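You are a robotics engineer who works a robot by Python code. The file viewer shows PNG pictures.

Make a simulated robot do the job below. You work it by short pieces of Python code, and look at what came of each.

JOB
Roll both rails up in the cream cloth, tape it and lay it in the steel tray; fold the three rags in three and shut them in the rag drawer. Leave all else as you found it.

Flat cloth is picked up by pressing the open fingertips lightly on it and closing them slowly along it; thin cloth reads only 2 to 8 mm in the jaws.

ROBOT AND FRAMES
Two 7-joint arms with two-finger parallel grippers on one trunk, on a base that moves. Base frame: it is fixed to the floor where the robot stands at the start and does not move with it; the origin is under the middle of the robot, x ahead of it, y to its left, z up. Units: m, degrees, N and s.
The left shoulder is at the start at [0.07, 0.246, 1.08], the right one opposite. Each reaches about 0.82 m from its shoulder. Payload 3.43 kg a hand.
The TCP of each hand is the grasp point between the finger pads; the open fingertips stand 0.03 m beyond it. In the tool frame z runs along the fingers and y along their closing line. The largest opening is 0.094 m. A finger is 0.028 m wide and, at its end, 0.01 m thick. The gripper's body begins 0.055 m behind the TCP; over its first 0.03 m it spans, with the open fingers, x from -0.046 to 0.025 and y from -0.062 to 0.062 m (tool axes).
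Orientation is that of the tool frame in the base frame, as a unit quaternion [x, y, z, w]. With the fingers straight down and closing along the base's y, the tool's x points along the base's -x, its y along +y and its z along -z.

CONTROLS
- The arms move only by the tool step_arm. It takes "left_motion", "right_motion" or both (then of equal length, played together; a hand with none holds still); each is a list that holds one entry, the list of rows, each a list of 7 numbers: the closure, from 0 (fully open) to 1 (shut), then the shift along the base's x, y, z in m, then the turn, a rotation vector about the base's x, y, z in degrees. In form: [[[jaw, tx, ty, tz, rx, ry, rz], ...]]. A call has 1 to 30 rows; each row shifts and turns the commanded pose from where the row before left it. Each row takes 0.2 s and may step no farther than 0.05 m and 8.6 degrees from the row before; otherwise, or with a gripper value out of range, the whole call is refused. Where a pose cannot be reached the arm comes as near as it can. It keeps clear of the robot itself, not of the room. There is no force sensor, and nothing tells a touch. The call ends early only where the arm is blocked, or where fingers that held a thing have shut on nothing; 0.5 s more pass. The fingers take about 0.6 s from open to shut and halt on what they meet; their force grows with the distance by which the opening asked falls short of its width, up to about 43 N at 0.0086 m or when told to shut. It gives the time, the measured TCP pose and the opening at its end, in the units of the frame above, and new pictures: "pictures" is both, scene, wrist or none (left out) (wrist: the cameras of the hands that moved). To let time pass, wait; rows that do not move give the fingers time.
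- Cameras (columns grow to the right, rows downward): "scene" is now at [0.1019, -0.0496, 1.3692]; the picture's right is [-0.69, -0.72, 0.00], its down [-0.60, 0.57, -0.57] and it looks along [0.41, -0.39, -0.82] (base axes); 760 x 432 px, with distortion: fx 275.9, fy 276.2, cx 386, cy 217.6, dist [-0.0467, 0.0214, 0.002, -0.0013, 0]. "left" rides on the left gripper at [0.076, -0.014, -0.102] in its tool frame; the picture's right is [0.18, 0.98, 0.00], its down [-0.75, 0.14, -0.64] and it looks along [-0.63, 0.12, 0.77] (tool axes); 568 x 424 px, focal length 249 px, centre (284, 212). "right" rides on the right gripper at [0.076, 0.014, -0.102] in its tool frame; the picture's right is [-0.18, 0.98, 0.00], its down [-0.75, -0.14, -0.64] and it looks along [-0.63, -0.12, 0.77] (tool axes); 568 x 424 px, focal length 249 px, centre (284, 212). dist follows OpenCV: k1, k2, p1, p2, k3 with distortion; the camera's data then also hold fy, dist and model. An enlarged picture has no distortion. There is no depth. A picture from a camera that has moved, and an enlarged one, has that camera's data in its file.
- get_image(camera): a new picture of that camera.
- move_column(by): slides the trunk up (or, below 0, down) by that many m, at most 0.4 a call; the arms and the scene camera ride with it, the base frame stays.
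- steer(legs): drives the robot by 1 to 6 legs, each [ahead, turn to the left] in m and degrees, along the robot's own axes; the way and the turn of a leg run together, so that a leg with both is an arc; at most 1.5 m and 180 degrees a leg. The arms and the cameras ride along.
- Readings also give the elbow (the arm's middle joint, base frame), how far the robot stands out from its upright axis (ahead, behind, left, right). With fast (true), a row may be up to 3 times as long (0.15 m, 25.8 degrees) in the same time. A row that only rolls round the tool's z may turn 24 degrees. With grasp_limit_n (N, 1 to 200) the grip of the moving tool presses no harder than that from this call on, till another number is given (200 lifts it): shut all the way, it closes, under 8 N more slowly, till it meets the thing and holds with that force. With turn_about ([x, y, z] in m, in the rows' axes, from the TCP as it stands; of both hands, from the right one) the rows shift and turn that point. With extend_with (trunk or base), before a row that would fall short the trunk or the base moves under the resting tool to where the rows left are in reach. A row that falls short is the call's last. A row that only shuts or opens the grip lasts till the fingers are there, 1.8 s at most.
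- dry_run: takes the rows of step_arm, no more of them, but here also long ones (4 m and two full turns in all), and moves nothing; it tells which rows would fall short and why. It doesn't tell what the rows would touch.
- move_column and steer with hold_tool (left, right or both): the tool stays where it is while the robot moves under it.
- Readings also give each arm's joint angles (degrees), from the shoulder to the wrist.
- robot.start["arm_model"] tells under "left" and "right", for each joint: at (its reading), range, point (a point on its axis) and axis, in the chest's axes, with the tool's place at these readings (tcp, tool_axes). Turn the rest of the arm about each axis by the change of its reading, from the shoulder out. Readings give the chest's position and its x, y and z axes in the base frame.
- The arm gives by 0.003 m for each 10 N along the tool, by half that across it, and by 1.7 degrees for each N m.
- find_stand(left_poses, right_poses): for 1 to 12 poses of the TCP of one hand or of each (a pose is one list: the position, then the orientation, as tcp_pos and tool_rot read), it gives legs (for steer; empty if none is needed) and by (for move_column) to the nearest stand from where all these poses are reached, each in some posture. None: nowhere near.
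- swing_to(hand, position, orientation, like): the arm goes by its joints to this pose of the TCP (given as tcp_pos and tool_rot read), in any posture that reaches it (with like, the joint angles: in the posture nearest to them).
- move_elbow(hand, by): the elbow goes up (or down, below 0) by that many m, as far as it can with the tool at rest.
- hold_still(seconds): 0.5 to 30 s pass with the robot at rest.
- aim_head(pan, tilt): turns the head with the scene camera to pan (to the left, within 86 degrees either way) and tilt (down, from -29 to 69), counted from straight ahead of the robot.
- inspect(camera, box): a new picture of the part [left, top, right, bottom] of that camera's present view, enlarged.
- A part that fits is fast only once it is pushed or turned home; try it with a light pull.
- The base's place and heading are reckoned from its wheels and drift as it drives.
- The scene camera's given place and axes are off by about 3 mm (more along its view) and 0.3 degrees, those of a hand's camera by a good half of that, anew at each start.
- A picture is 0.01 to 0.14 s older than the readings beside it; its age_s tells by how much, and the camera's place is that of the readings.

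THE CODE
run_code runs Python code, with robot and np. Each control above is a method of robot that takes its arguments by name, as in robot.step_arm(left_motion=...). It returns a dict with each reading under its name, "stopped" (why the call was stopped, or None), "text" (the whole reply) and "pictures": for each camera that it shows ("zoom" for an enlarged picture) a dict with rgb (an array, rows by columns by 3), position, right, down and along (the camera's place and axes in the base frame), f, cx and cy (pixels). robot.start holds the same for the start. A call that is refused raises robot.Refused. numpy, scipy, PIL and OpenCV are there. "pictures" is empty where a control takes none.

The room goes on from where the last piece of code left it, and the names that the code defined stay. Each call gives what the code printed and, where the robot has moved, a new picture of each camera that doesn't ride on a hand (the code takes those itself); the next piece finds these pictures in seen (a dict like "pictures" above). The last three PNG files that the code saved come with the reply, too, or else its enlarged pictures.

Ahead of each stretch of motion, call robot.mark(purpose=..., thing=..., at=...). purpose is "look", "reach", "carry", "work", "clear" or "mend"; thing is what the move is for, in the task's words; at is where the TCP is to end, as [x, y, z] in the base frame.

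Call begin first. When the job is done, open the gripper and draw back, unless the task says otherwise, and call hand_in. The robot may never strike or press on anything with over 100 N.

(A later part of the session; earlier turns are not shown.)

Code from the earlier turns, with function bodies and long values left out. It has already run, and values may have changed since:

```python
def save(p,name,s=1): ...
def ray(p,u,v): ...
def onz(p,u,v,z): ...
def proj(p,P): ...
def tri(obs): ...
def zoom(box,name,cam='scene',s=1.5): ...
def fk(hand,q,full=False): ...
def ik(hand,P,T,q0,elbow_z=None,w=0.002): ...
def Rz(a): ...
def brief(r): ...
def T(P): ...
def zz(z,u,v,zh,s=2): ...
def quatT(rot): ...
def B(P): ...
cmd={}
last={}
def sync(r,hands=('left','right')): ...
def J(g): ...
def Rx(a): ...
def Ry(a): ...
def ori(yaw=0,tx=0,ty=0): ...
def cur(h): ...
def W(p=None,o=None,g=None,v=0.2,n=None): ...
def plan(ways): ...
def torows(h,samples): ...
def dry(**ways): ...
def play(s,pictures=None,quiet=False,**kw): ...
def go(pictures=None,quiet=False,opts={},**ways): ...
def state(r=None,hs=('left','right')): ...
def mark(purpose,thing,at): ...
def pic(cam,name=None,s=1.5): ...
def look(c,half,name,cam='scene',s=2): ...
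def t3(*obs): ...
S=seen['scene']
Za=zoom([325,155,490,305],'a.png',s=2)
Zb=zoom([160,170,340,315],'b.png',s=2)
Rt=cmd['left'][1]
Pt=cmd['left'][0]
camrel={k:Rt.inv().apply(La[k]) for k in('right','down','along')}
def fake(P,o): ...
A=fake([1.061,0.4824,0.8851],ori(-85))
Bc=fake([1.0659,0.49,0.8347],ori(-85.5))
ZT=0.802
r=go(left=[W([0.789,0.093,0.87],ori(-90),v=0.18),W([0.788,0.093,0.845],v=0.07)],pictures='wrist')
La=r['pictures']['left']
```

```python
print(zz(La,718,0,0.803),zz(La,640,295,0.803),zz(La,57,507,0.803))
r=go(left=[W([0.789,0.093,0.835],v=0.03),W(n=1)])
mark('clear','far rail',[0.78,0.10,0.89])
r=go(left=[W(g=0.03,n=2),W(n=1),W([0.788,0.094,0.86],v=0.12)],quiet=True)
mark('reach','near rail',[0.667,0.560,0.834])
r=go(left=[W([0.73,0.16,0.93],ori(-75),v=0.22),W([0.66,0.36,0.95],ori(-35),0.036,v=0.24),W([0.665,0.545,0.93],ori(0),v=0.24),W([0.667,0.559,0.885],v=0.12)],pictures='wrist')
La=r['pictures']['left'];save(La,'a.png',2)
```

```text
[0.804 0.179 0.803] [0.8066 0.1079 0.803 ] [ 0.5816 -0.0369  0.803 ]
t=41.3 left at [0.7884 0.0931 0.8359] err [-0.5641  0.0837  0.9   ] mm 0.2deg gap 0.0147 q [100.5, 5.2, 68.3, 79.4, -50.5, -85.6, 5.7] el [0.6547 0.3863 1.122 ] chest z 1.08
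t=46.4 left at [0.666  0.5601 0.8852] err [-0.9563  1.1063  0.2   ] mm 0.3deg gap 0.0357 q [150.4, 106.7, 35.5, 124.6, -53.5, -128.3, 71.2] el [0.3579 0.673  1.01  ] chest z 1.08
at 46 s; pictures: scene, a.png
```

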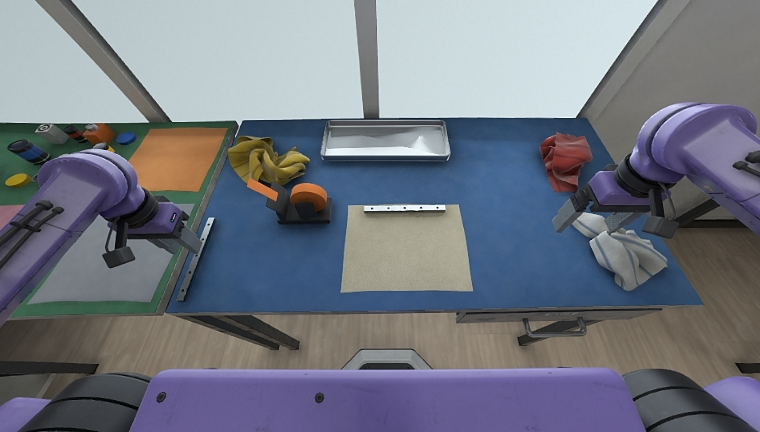

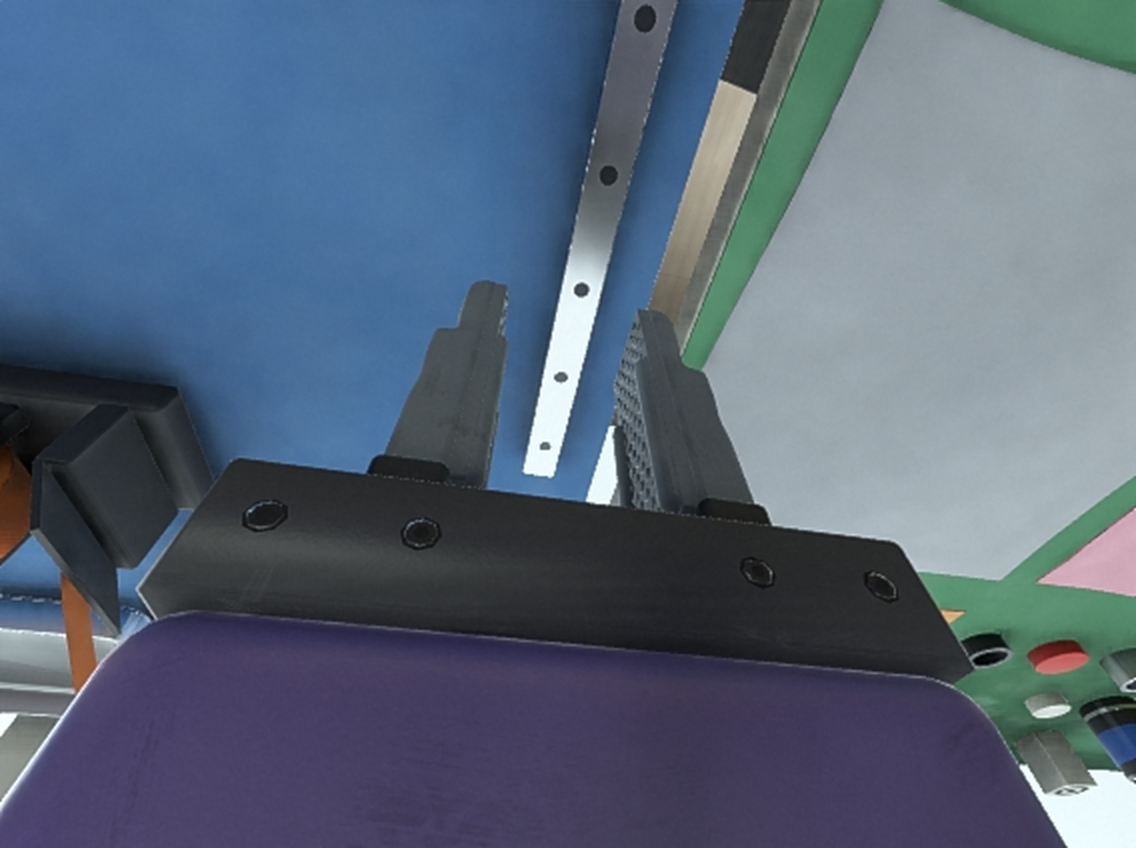

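```python
hs=[zz(La,*a,0.814) for a in((645,18),(608,175),(581,290),(561,377),(545,446))];print(np.array(hs))
c=hs[2];yaw=np.degrees(np.arctan2(hs[4][1]-hs[0][1],hs[4][0]-hs[0][0]));print(yaw)
mark('reach','near rail',[c[0],c[1],0.834])
r=go(left=[W([c[0]+0.0008,c[1]-0.0008,0.85],ori(yaw),v=0.1),W([c[0]+0.0008,c[1]-0.0008,0.834],v=0.05),W(n=1),W(g=0,n=2),W(n=1)])
assert 0.012<r['left_finger_gap']<0.017
mark('carry','near rail onto the cream cloth',[0.760,0.096,0.836])
r=go(left=[W([c[0],c[1]-0.003,0.87],v=0.1),W([0.655,0.50,0.94],ori(-12)),W([0.64,0.33,0.96],ori(-50),v=0.22),W([0.70,0.13,0.93],ori(-85),v=0.22),W([0.755,0.097,0.87],ori(-90),v=0.15),W([0.758,0.096,0.852],v=0.07)],pictures='wrist')
La=r['pictures']['left'];save(La,'a.png',2)
```

```text
[[0.587  0.5684 0.814 ]
 [0.6269 0.5677 0.814 ]
 [0.667  0.5671 0.814 ]
 [0.7068 0.5666 0.814 ]
 [0.7469 0.5661 0.814 ]]
-0.8072106504999987
t=49.2 left at [0.6669 0.5672 0.8348] err [-0.8585  0.9018  0.8   ] mm 0.3deg gap 0.0147 q [150.5, 110.5, 28.5, 122.8, -65.3, -120.7, 62.9] el [0.3492 0.6672 0.991 ] chest z 1.08
t=53.7 left at [0.7569 0.0959 0.8524] err [-1.0631 -0.1028  0.4   ] mm 0.2deg gap 0.0147 q [105.7, 7.2, 66.8, 88.3, -48.9, -83.2, 9.6] el [0.6495 0.3962 1.148 ] chest z 1.0802
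at 54 s; pictures: scene, a.png
```

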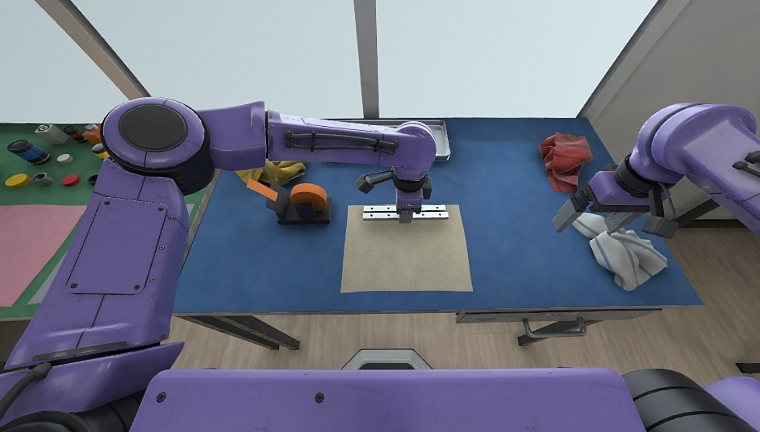

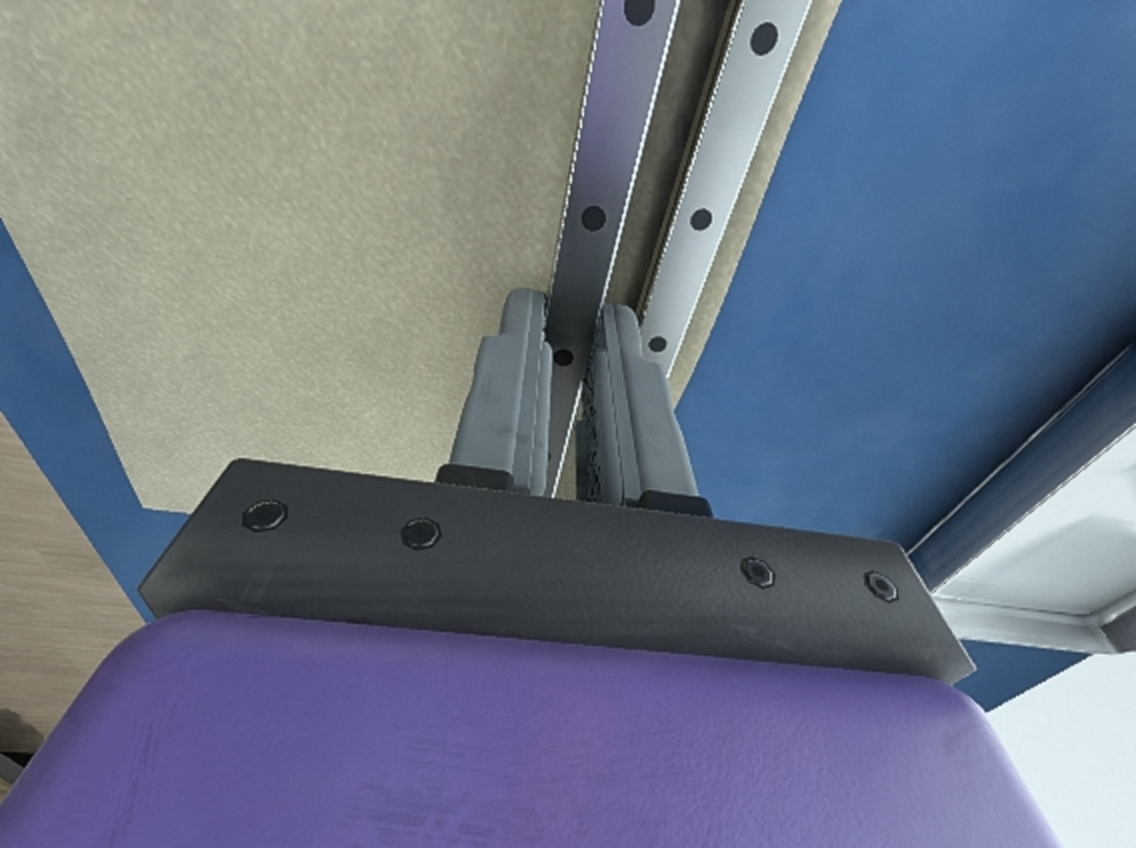

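```python
hs=[zz(La,*a,0.816) for a in((764,38),(701,218),(657,344))];print(np.array(hs))
print([zz(La,*a,0.8334) for a in((638,8),(593,217),(563,357))])
xa=hs[2][0];ya=hs[2][1];xb=xa-0.015-0.0145+0.001
r=go(left=[W([xb,ya,0.835],v=0.04),W(n=1)])
r=go(left=[W(g=0.021,n=1),W(n=1),W([xb,ya,0.856],v=0.08)],quiet=True)
mark('work','both rails: bring together',[xa-0.0075,ya,0.837])
xm=xb+0.0145
r=go(left=[W([xm,ya,0.856],g=0.058,n=2),W([xm,ya,0.837],v=0.05),W(n=1),W([xa-0.0065,ya,0.837],g=0.029,n=5),W(n=2)],pictures='wrist')
La=r['pictures']['left'];save(La,'a.png',2)
```

```text
[[0.7853 0.1768 0.816 ]
 [0.7853 0.1376 0.816 ]
 [0.7852 0.0977 0.816 ]]
[array([0.7546, 0.1763, 0.8334]), array([0.7546, 0.1377, 0.8334]), array([0.7545, 0.0982, 0.8334])]
t=54.6 left at [0.756  0.098  0.8354] err [-0.7511  0.3142  0.4   ] mm 0.2deg gap 0.0147 q [104.4, 7.0, 65.5, 88.4, -50.8, -81.1, 9.2] el [0.6508 0.3956 1.141 ] chest z 1.0802
t=58.7 left at [0.7769 0.098  0.8374] err [-1.8415  0.3282  0.4   ] mm 0.3deg gap 0.03 q [103.3, 5.9, 65.8, 83.0, -49.1, -82.9, 5.8] el [0.6525 0.3898 1.135 ] chest z 1.0797
at 59 s; pictures: scene, a.png
```

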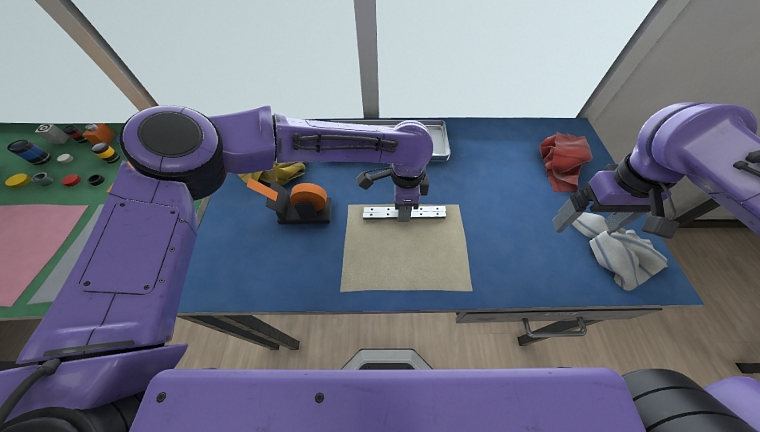

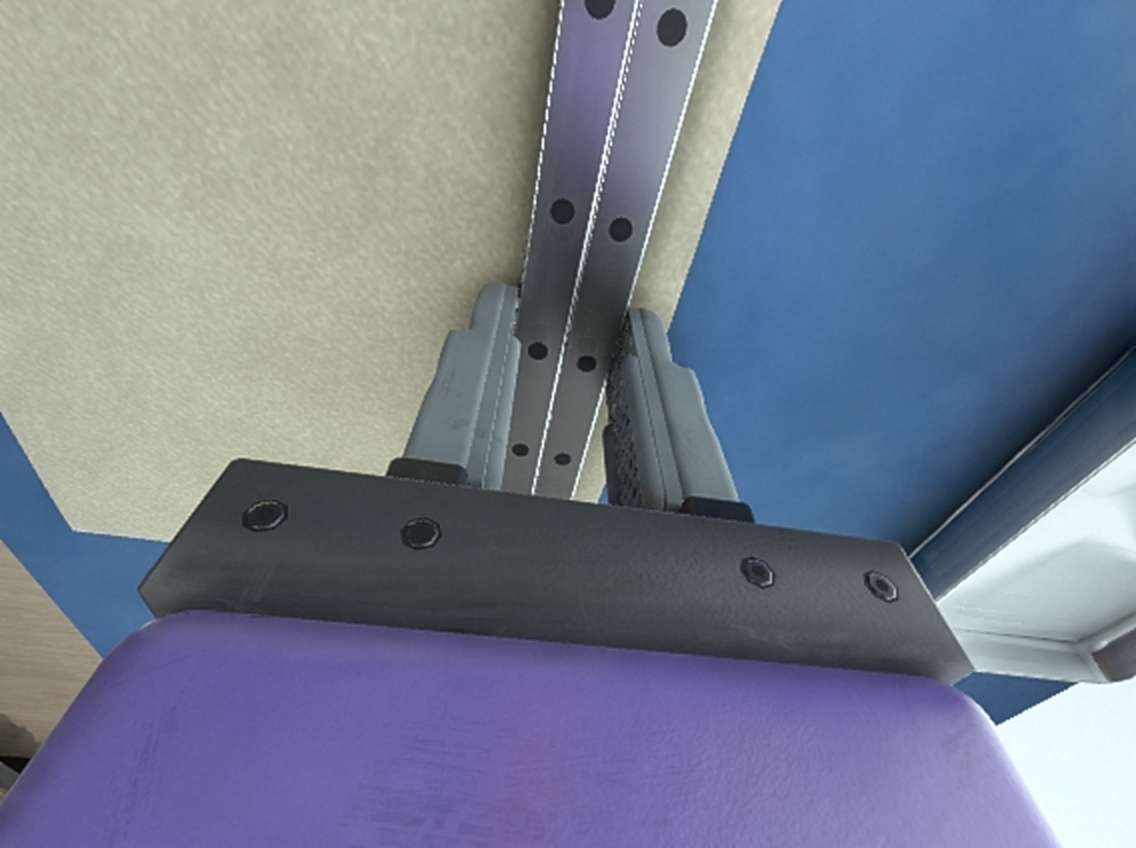

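```python
mark('clear','both rails',[0.777,0.10,0.86])
r=go(left=[W(g=0.04,n=1),W(n=1),W([0.778,0.098,0.858],v=0.1)],quiet=True)
wl=[W([0.70,0.15,0.885],g=0.036),W([0.613,0.188,0.86]),W([0.612,0.188,0.845],v=0.08)]
wr=[W([0.63,-0.05,0.91],ori(65),0.036),W([0.613,0.008,0.86],ori(90)),W([0.612,0.008,0.845],v=0.08)]
dry(left=wl,right=wr)
mark('reach','cream cloth, near edge',[0.612,0.188,0.832])
r=go(left=wl,right=wr,pictures='wrist')
La=r['pictures']['left'];save(La,'a.png',2);Ra=r['pictures']['right'];save(Ra,'b.png',2)
```

```text
dry 13 rows: every row is in reach
t=63.4 left at [0.6107 0.1887 0.8456] err [-1.2855  0.701   0.6   ] mm 0.2deg gap 0.037 q [115.2, 25.8, 61.7, 130.1, -61.2, -74.8, 28.3] el [0.6196 0.4906 1.182 ] chest z 1.0792
t=63.4 right at [0.6113 0.0086 0.8449] err [-0.7041  0.6015 -0.1   ] mm 0.2deg gap 0.0359 q [113.0, 48.2, 59.5, 139.0, -65.7, -83.2, 19.8] el [ 0.559  -0.3028  1.148 ] chest z 1.0792
at 63 s; pictures: scene, a.png, b.png
```

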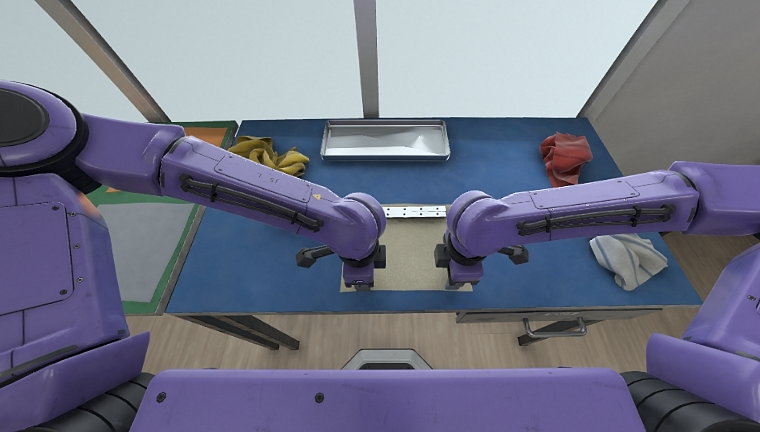

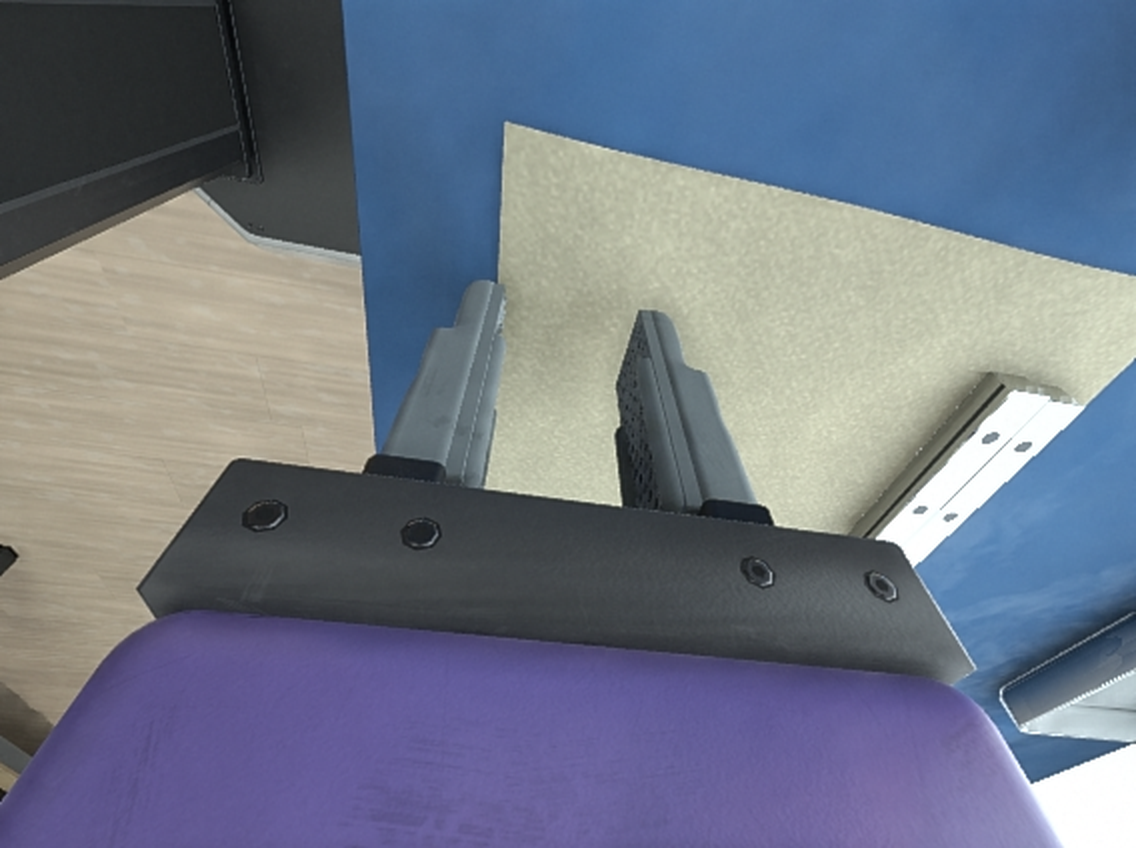

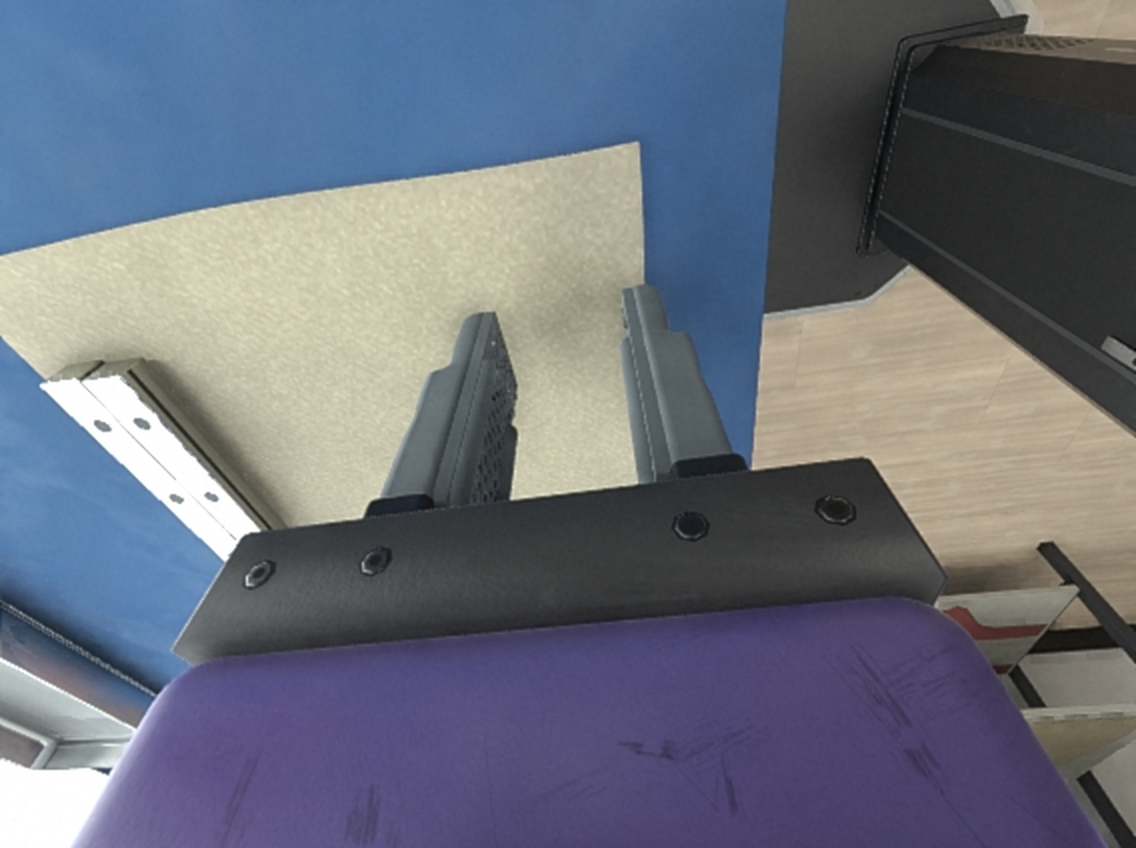

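```python
print(zz(La,505,122,.803),zz(La,499,275,.803),zz(Ra,639,142,.803),zz(Ra,645,280,.803))
r=go(left=[W([0.616,0.188,0.832],v=0.03),W(n=1)],right=[W([0.614,0.008,0.832],v=0.03),W(n=1)])
```

```text
[0.5839 0.2421 0.803 ] [0.5864 0.2016 0.803 ] [ 0.5854 -0.0377  0.803 ] [ 0.587  -0.0002  0.803 ]
t=64.3 left at [0.6155 0.1888 0.8328] err [-0.5064  0.8027  0.8   ] mm 0.2deg gap 0.037 q [113.7, 25.1, 60.4, 128.8, -63.4, -73.6, 27.8] el [0.6237 0.4877 1.176 ] chest z 1.0792
t=64.3 right at [0.6139 0.0078 0.8322] err [-0.066  -0.1605  0.2   ] mm 0.2deg gap 0.0359 q [111.3, 47.7, 58.3, 138.1, -68.5, -81.9, 19.5] el [ 0.5628 -0.3016  1.142 ] chest z 1.0792
at 64 s; pictures: scene
```

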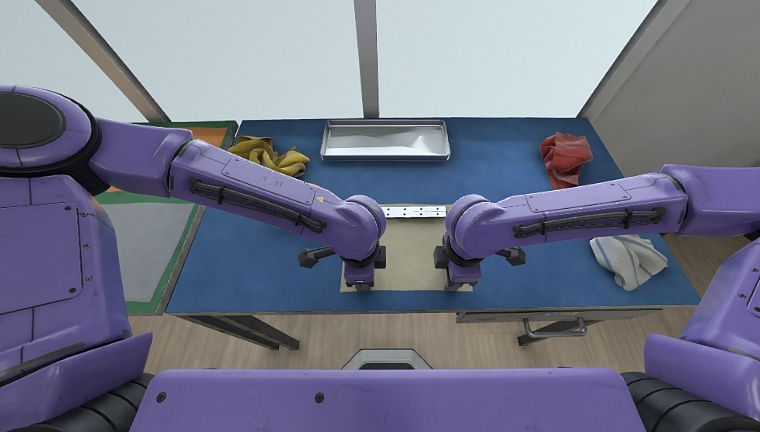

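```python
r=go(left=[W([0.616,0.188,0.829],v=0.03),W(n=1)],right=[W([0.614,0.008,0.829],v=0.03),W(n=1)],pictures='wrist')
La=r['pictures']['left'];save(La,'a.png',1.5);Ra=r['pictures']['right'];save(Ra,'b.png',1.5)
```

```text
t=65.3 left at [0.6151 0.1888 0.8315] err [-0.9182  0.7814  2.5   ] mm 0.2deg gap 0.034 q [113.5, 25.1, 60.2, 128.7, -63.7, -73.3, 27.7] el [0.624  0.4867 1.175 ] chest z 1.0793
t=65.3 right at [0.6137 0.0085 0.831 ] err [-0.2707  0.5089  2.    ] mm 0.2deg gap 0.0359 q [111.1, 47.5, 58.2, 137.9, -68.7, -81.6, 19.4] el [ 0.5637 -0.3013  1.142 ] chest z 1.0793
at 65 s; pictures: scene, a.png, b.png
```

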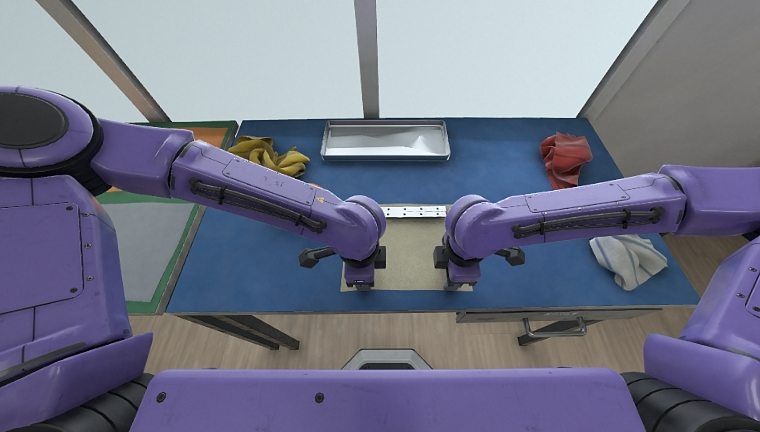

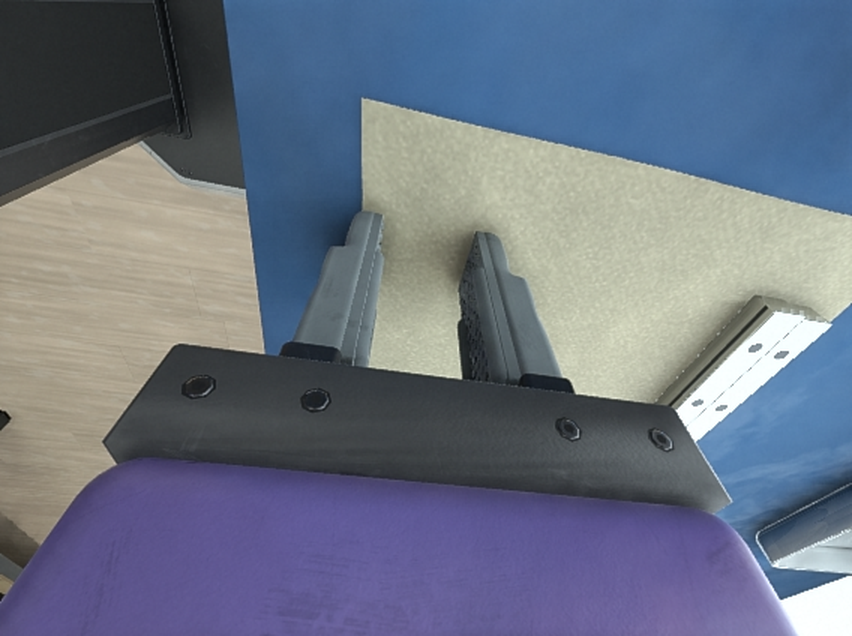

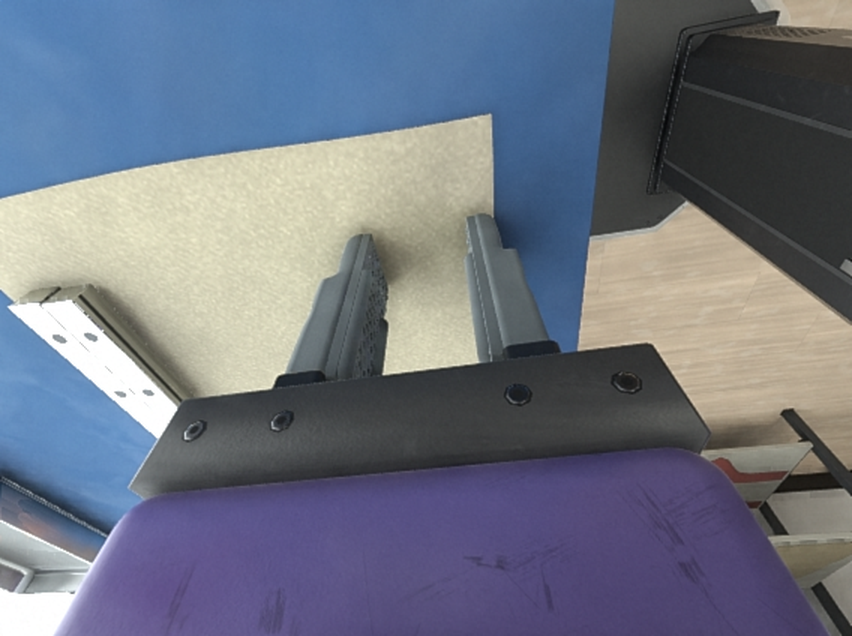

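```python
ZT=0.800
mark('work','cream cloth: pinch the near edge',[0.631,0.188,0.83])
r=go(left=[W([0.631,0.188,0.8295],g=0,n=7),W(n=2),W([0.633,0.188,0.85],v=0.06)],right=[W([0.630,0.008,0.8295],g=0,n=7),W(n=2),W([0.632,0.008,0.85],v=0.06)],pictures='wrist',opts=dict(grasp_limit_n=30))
La=r['pictures']['left'];save(La,'a.png',1.5);Ra=r['pictures']['right'];save(Ra,'b.png',1.5)
```

```text
t=68.1 left at [0.6323 0.1892 0.851 ] err [-0.6986  1.2357  1.    ] mm 0.5deg gap 0.0021 q [115.0, 26.5, 62.1, 126.4, -58.7, -76.2, 24.3] el [0.6188 0.4935 1.181 ] chest z 1.0796
t=68.1 right at [0.6317 0.0085 0.8506] err [-0.2727  0.4693  0.6   ] mm 0.3deg gap 0.0057 q [114.1, 47.4, 59.4, 135.5, -63.6, -82.8, 16.5] el [ 0.5603 -0.3003  1.153 ] chest z 1.0796
at 68 s; pictures: scene, a.png, b.png
```

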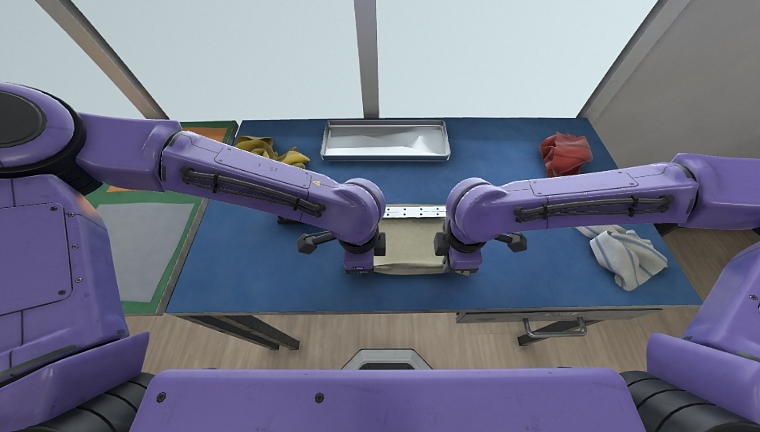

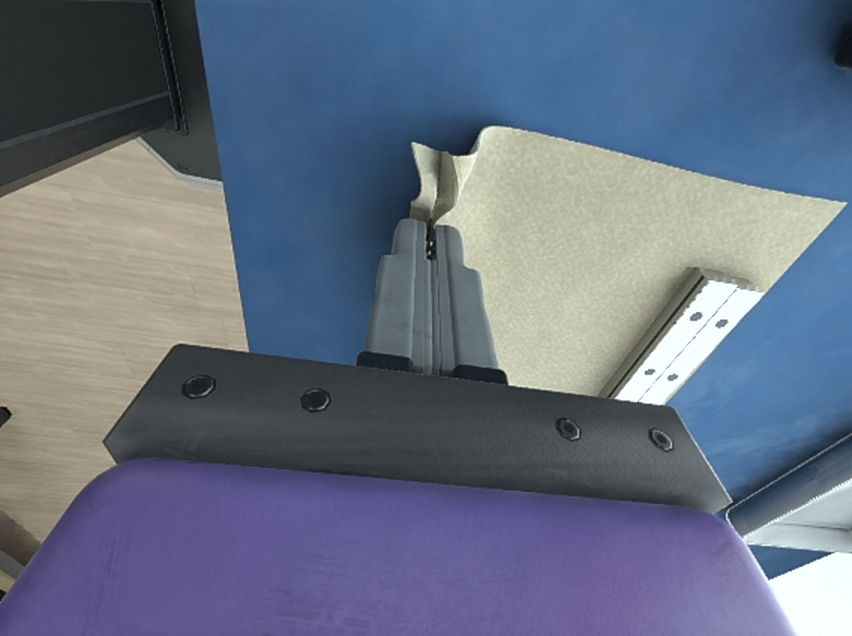

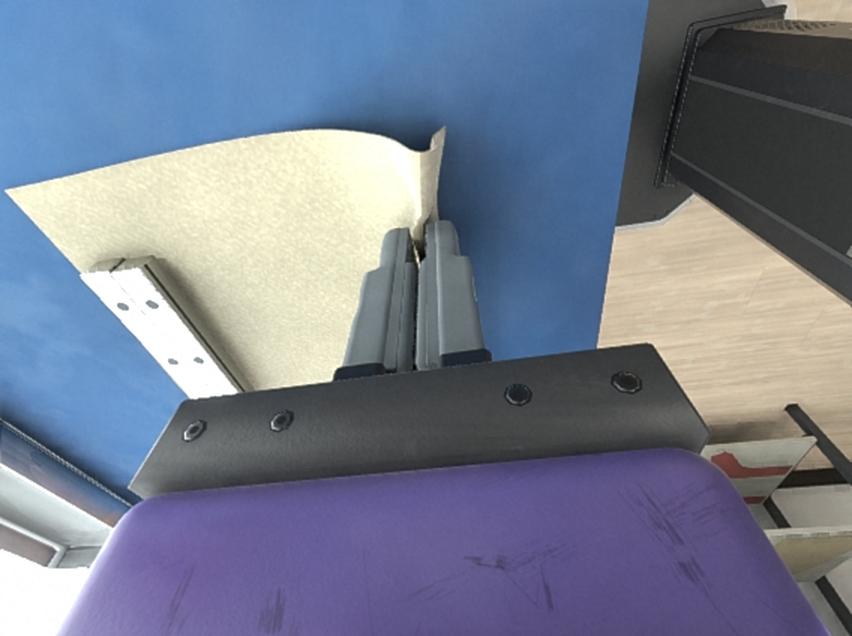

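```python
def tipW(tip,o,**k): return W(np.array(tip)-o.apply([0,0,0.03]),o,**k)
def arc(y,yaw):
    w=[]
    for a,ty in((160,0),(140,0),(120,0),(100,0),(80,2),(60,5),(40,8),(20,10),(4,10)):
        cz,rad=(0.803,0.127) if a>90 else (0.815,0.115)
        w.append(tipW([0.762+rad*np.cos(np.radians(a)),y,cz+rad*np.sin(np.radians(a))],ori(yaw,ty=ty),v=0.12))
    return w
wl=arc(0.188,-90);wr=arc(0.008,90)
dry(left=wl,right=wr)
mark('work','cream cloth: first turn over the rails',wl[-1]['p'])
r=go(left=wl,right=wr,pictures='wrist')
La=r['pictures']['left'];save(La,'a.png',1.5);Ra=r['pictures']['right'];save(Ra,'b.png',1.5)
Za=look([0.82,0.1,0.8],[0.12,0.18,0.04],'c.png')
```

```text
dry 18 rows: every row is in reach
t=72.3 left at [0.8809 0.1891 0.8527] err [-1.0296  1.1135  0.1338] mm 0.2deg gap 0.0021 q [98.0, 6.5, 65.4, 53.4, -31.1, -100.8, -16.7] el [0.6558 0.3929 1.109 ] chest z 1.0804
t=72.3 right at [0.8825 0.0083 0.8527] err [0.6092 0.2916 0.1338] mm 0.2deg gap 0.0057 q [98.7, 18.7, 66.5, 61.6, -34.9, -101.1, -21.5] el [ 0.6413 -0.172   1.112 ] chest z 1.0804
at 72 s; pictures: scene, a.png, b.png, c.png
```

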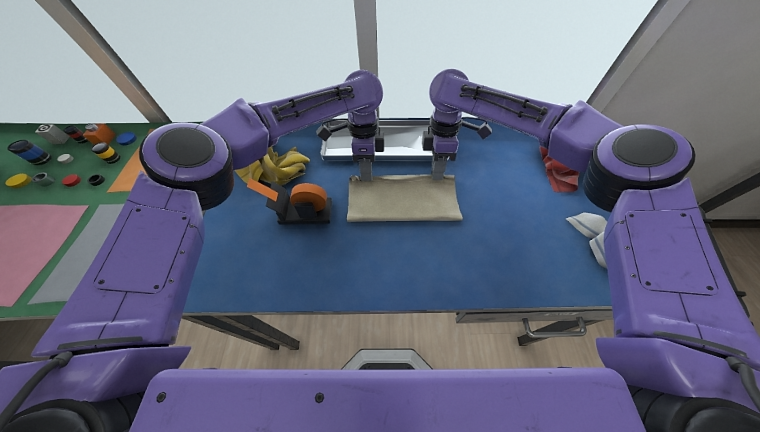

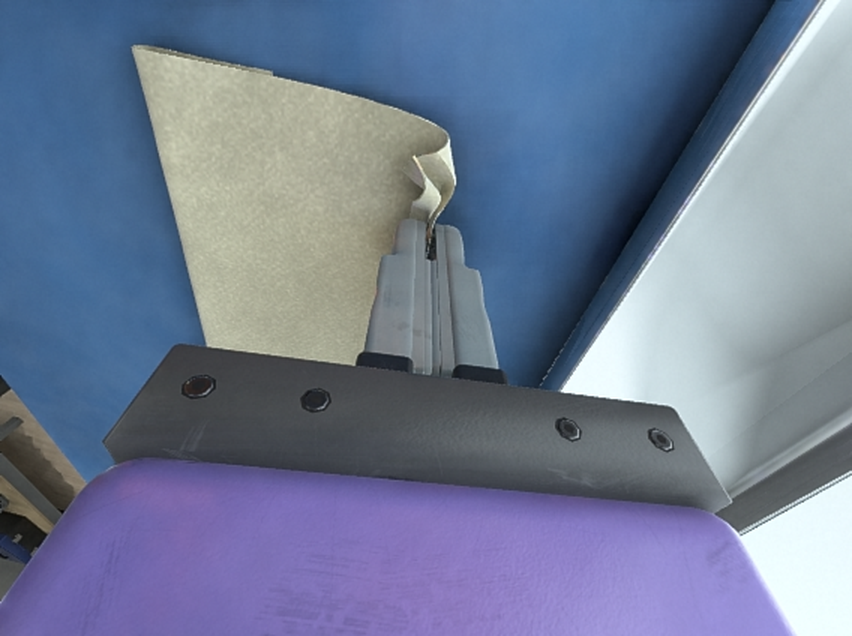

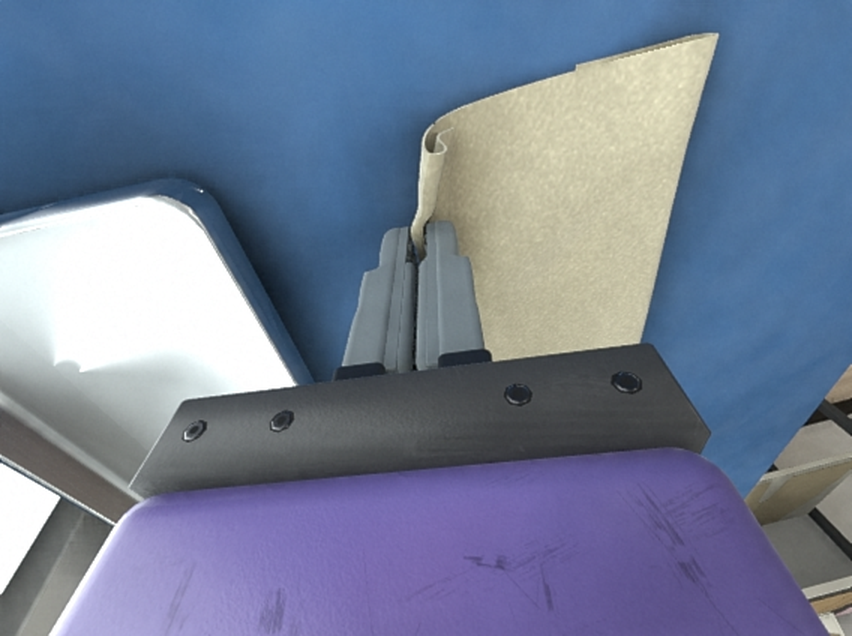

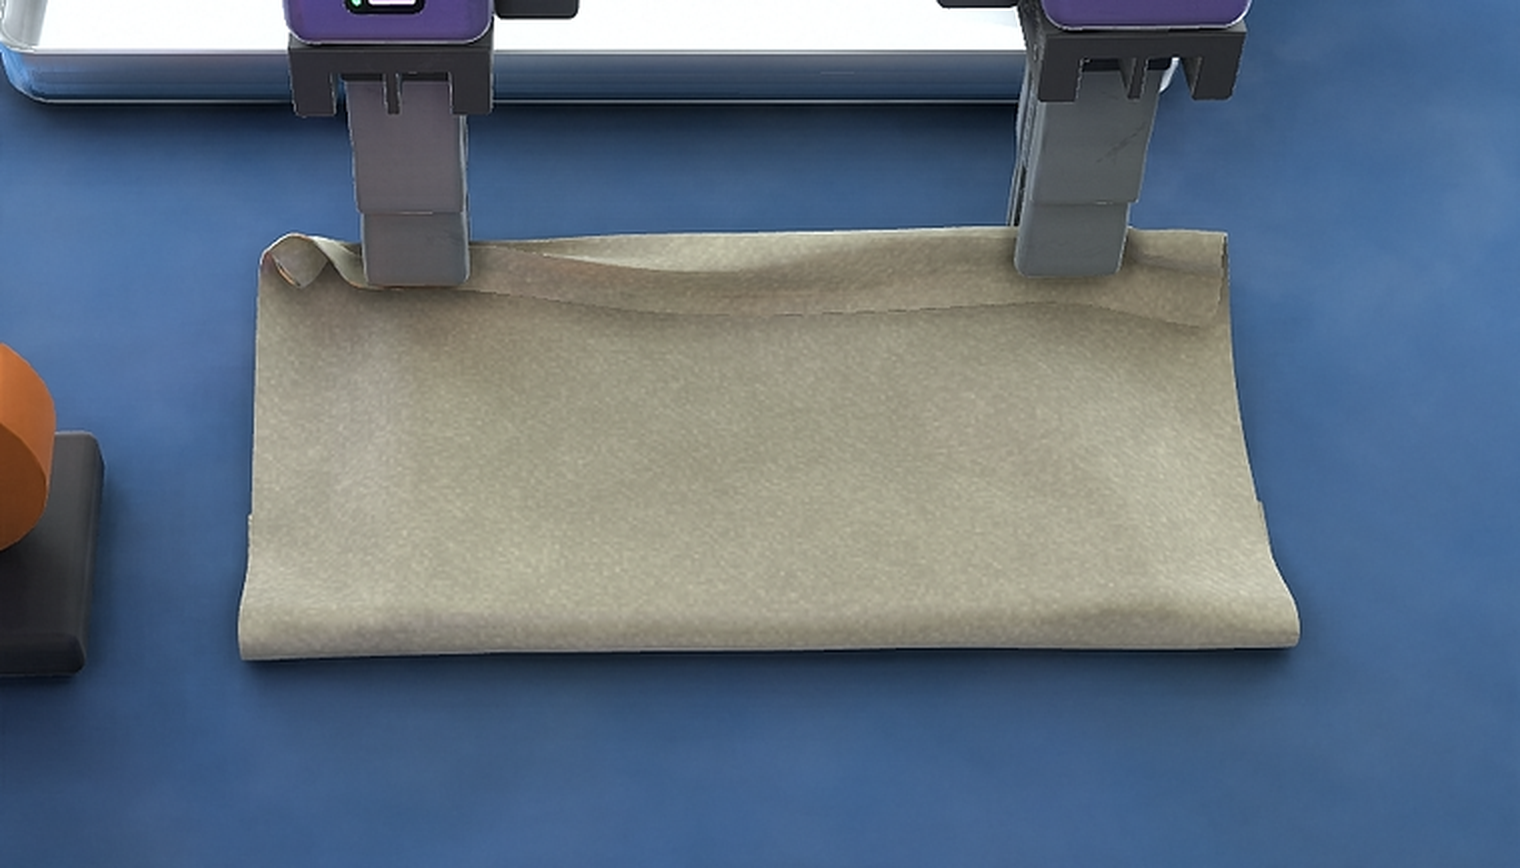

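```python
print(zz(Za,770,650,0.807),zz(Za,245,658,0.807),zz(Za,1295,647,0.807),zz(Za,249,515,0.801),zz(Za,1261,502,0.801))
def both(f,yl=0.188,yr=0.008): return dict(left=f(yl,-90),right=f(yr,90))
r=go(**both(lambda y,a:[tipW([0.889,y,0.809],ori(a,ty=5),v=0.04),W(n=1)]),quiet=True)
Za=look([0.82,0.1,0.8],[0.12,0.18,0.04],'a.png',s=1.5)
mark('clear','cream cloth',[0.915,0.188,0.86])
r=go(**both(lambda y,a:[tipW([0.897,y,0.811],ori(a),g=0.022,n=2),W(n=1),tipW([0.922,y,0.818],ori(a),v=0.06),tipW([0.915,y,0.845],ori(a),v=0.12)]),quiet=True)
mark('reach','rails in the cloth',[0.777,0.163,0.833])
r=go(**both(lambda y,a:[tipW([0.84,y,0.86],ori(a),g=0.052),tipW([0.778,y,0.84],ori(a),v=0.15)],0.163,0.033),pictures='wrist')
La=r['pictures']['left'];save(La,'b.png',1.5);Ra=r['pictures']['right']
Za=look([0.82,0.1,0.8],[0.12,0.18,0.04],'c.png')
```

```text
[0.7526 0.0942 0.807 ] [0.7519 0.2306 0.807 ] [ 0.7519 -0.0426  0.807 ] [0.801  0.2332 0.801 ] [ 0.8019 -0.0427  0.801 ]
t=77.7 left at [0.7768 0.1645 0.8707] err [-1.1554  1.5159  0.7   ] mm 0.1deg gap 0.0523 q [110.1, 18.2, 64.0, 94.5, -47.6, -83.0, 3.3] el [0.6377 0.4522 1.166 ] chest z 1.0802
t=77.7 right at [0.7782 0.0331 0.8703] err [0.2338 0.0789 0.3   ] mm 0.2deg gap 0.0517 q [109.2, 33.0, 64.7, 102.3, -51.8, -86.6, -1.8] el [ 0.6058 -0.2404  1.153 ] chest z 1.0802
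at 78 s; pictures: scene, a.png, b.png, c.png
```

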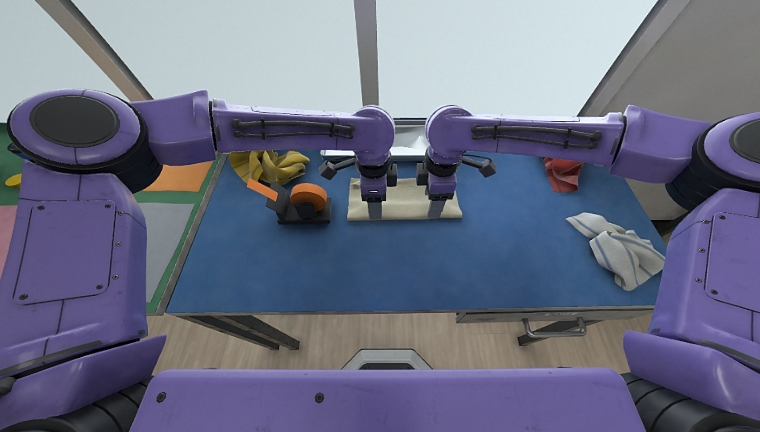

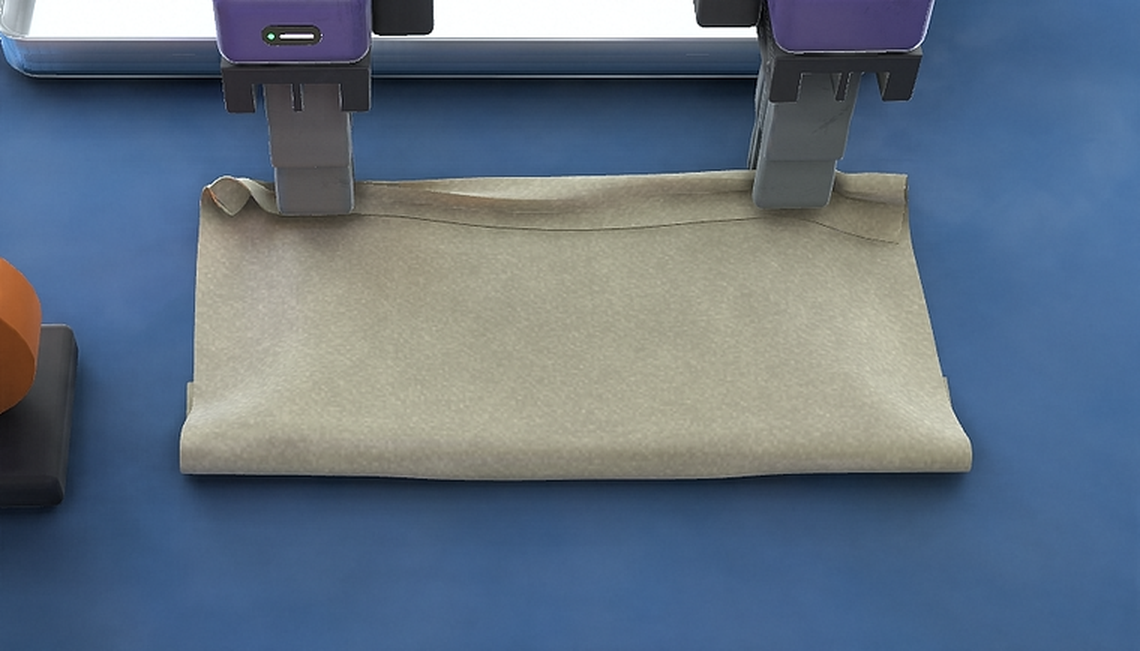

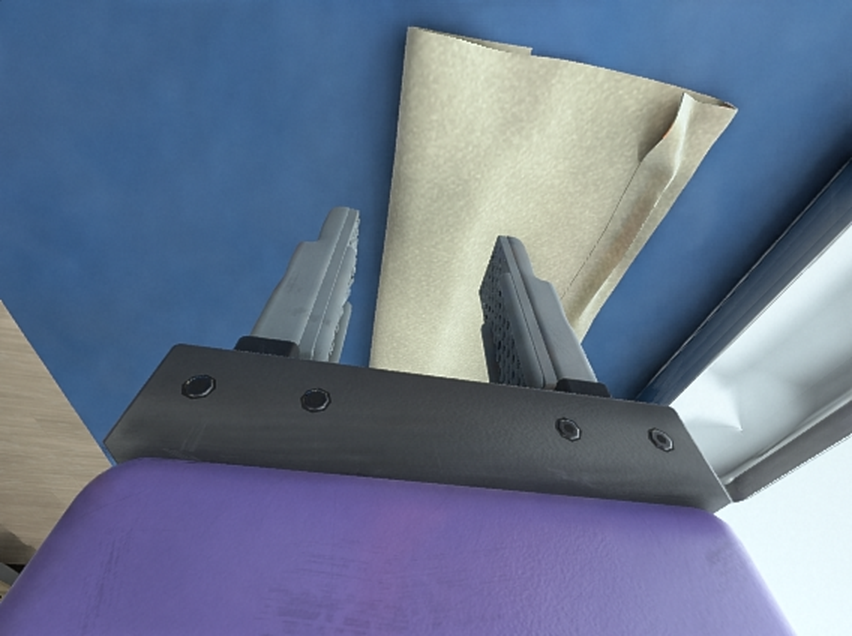

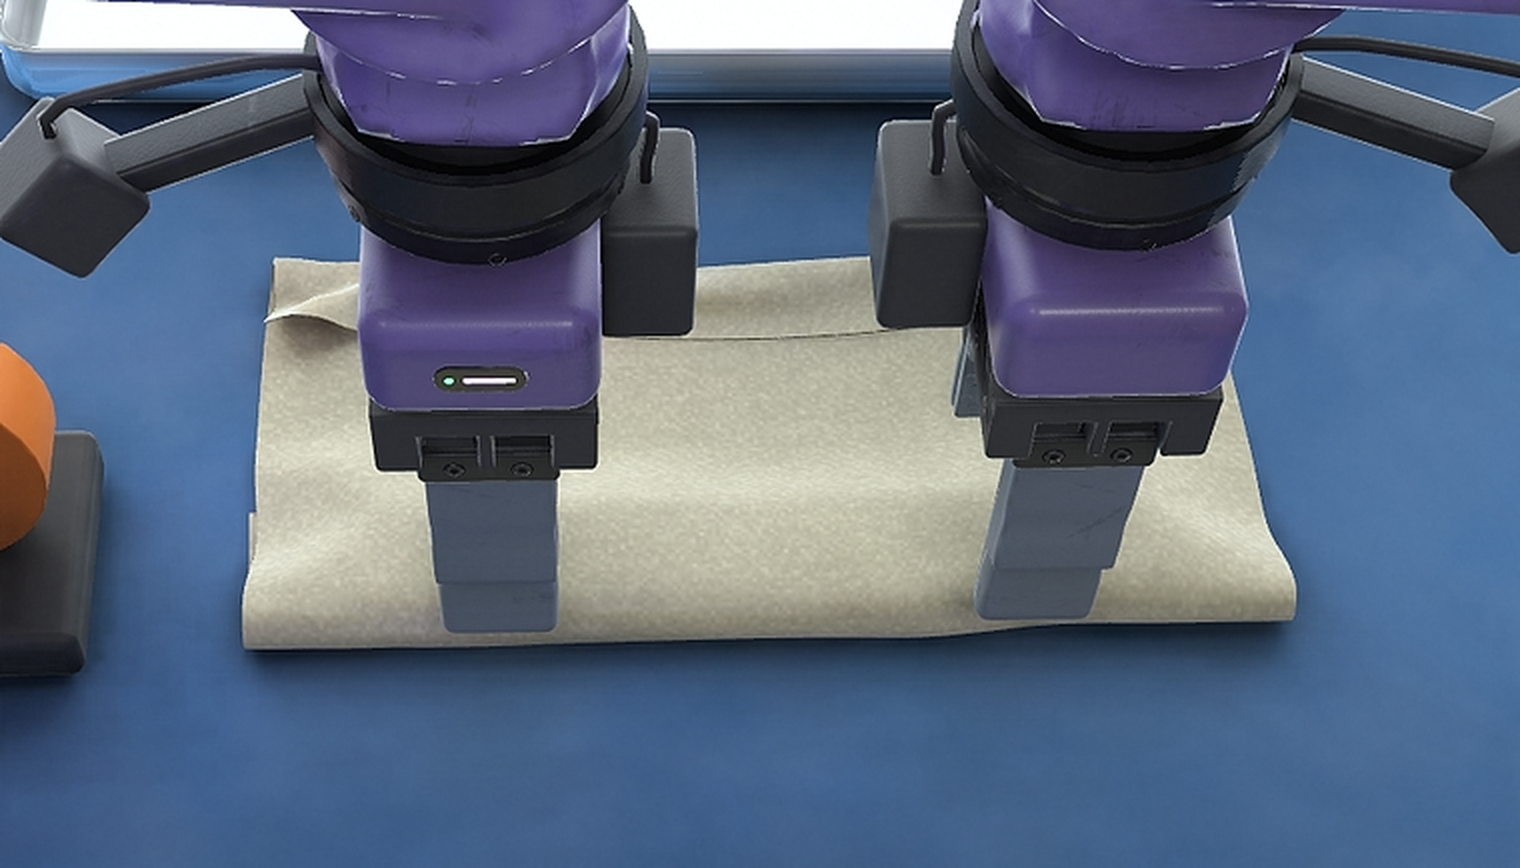

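```python
print(zz(La,375,340,0.807,1.5),zz(La,408,28,0.807,1.5),zz(La,531,48,0.801,1.5))
YL,YR=0.163,0.033
r=go(**both(lambda y,a:[tipW([0.778,y,0.815],ori(a),v=0.1),tipW([0.778,y,0.8022],ori(a),v=0.04),W(n=1),W(g=0.028,n=3),W(g=0,n=1),W(n=2)],YL,YR),opts=dict(grasp_limit_n=35))
mark('work','rails in the cloth: roll over',[0.778,YL,0.85])
r=go(**both(lambda y,a:[tipW([0.778,y,0.822],ori(a),v=0.05)],YL,YR),pictures='wrist')
La=r['pictures']['left'];save(La,'a.png',1.5);Ra=r['pictures']['right'];save(Ra,'b.png',1.5)
Za=look([0.82,0.1,0.8],[0.12,0.18,0.04],'c.png')
```

```text
[0.7602 0.0822 0.807 ] [0.7568 0.2351 0.807 ] [0.8029 0.2375 0.801 ]
t=80.7 left at [0.7771 0.164  0.8338] err [-0.8843  0.9714  1.6   ] mm 0.5deg gap 0.0319 q [107.0, 16.8, 61.4, 93.7, -52.2, -78.2, 2.5] el [0.6438 0.4457 1.15  ] chest z 1.0802
t=80.7 right at [0.7781 0.0331 0.8338] err [0.1089 0.1453 1.6   ] mm 0.7deg gap 0.0319 q [105.9, 32.1, 62.5, 101.8, -57.2, -81.6, -2.8] el [ 0.6119 -0.2364  1.138 ] chest z 1.0802
STOPPED stopped in row 2 (left hand): the held thing left the tool; the commanded pose is now the measured one
time_s: 82.3
left_tcp_pos: [0.7914, -0.0699, 0.8532]
left_tool_rot: [0.803, 0.596, -0.001, 0.0]
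left_finger_gap: 0.0019
left_joint angles: [108.4, 17.6, 63.1, 93.9, -49.3, -81.2, 2.8]
left_elbow: [0.744, 0.243, 1.157]
right_tcp_pos: [0.7539, -0.1961, 0.8524]
right_tool_rot: [-0.596, 0.803, 0.001, -0.001]
right_finger_gap: 0.0019
right_joint angles: [107.3, 32.6, 64.0, 101.8, -53.9, -84.8, -2.3]
right_elbow: [0.513, -0.406, 1.144]
left joints allow a turn about the tool's z of: [190.0, -210.0]
right joints allow a turn about the tool's z of: [230.0, -180.0]
trunk travel left (down, up): [-0.66, 0.18]
robot x, y, heading: [0.3196, 0.054, -17.8]
stands out: [0.54, 0.27, 0.38, 0.46]
chest position: [0.3231, 0.0529, 1.0798]
chest axes: [[0.9528, -0.3037, -0.0001], [0.3037, 0.9528, 0.0], [0.0, 0.0, 1.0]]
head pan, tilt: [0.0, 58.0]
stopped in row 2 (left hand): the held thing left the tool; the commanded pose is now the measured one
t=82.3 left at [0.7773 0.1645 0.8532] err [0. 0. 0.] mm 0.0deg gap 0.0019 q [108.4, 17.6, 63.1, 93.9, -49.3, -81.2, 2.8] el [0.6404 0.4499 1.157 ] chest z 1.0798
t=82.3 right at [0.7783 0.0329 0.8524] err [0. 0. 0.] mm 0.0deg gap 0.0019 q [107.3, 32.6, 64.0, 101.8, -53.9, -84.8, -2.3] el [ 0.6093 -0.2383  1.144 ] chest z 1.0798
Traceback (most recent call last):
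  File "code30", line 6, in <module>
    r=go(**both(lambda y,a:[tipW([0.778,y,0.822],ori(a),v=0.05)],YL,YR),pictures='wrist')
RuntimeError: stopped
at 82 s; pictures: scene
```

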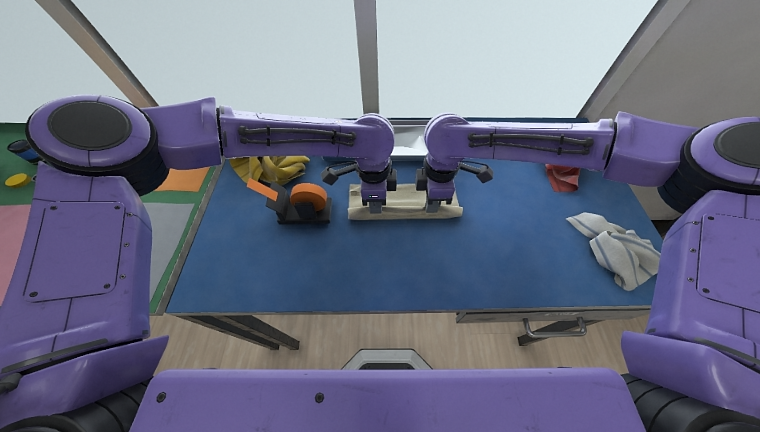

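```python
La=pic('left','a.png',2);Ra=pic('right','b.png',2)
Za=look([0.80,0.1,0.8],[0.08,0.17,0.04],'c.png')
```

```text
at 82 s; pictures: a.png, b.png, c.png
```

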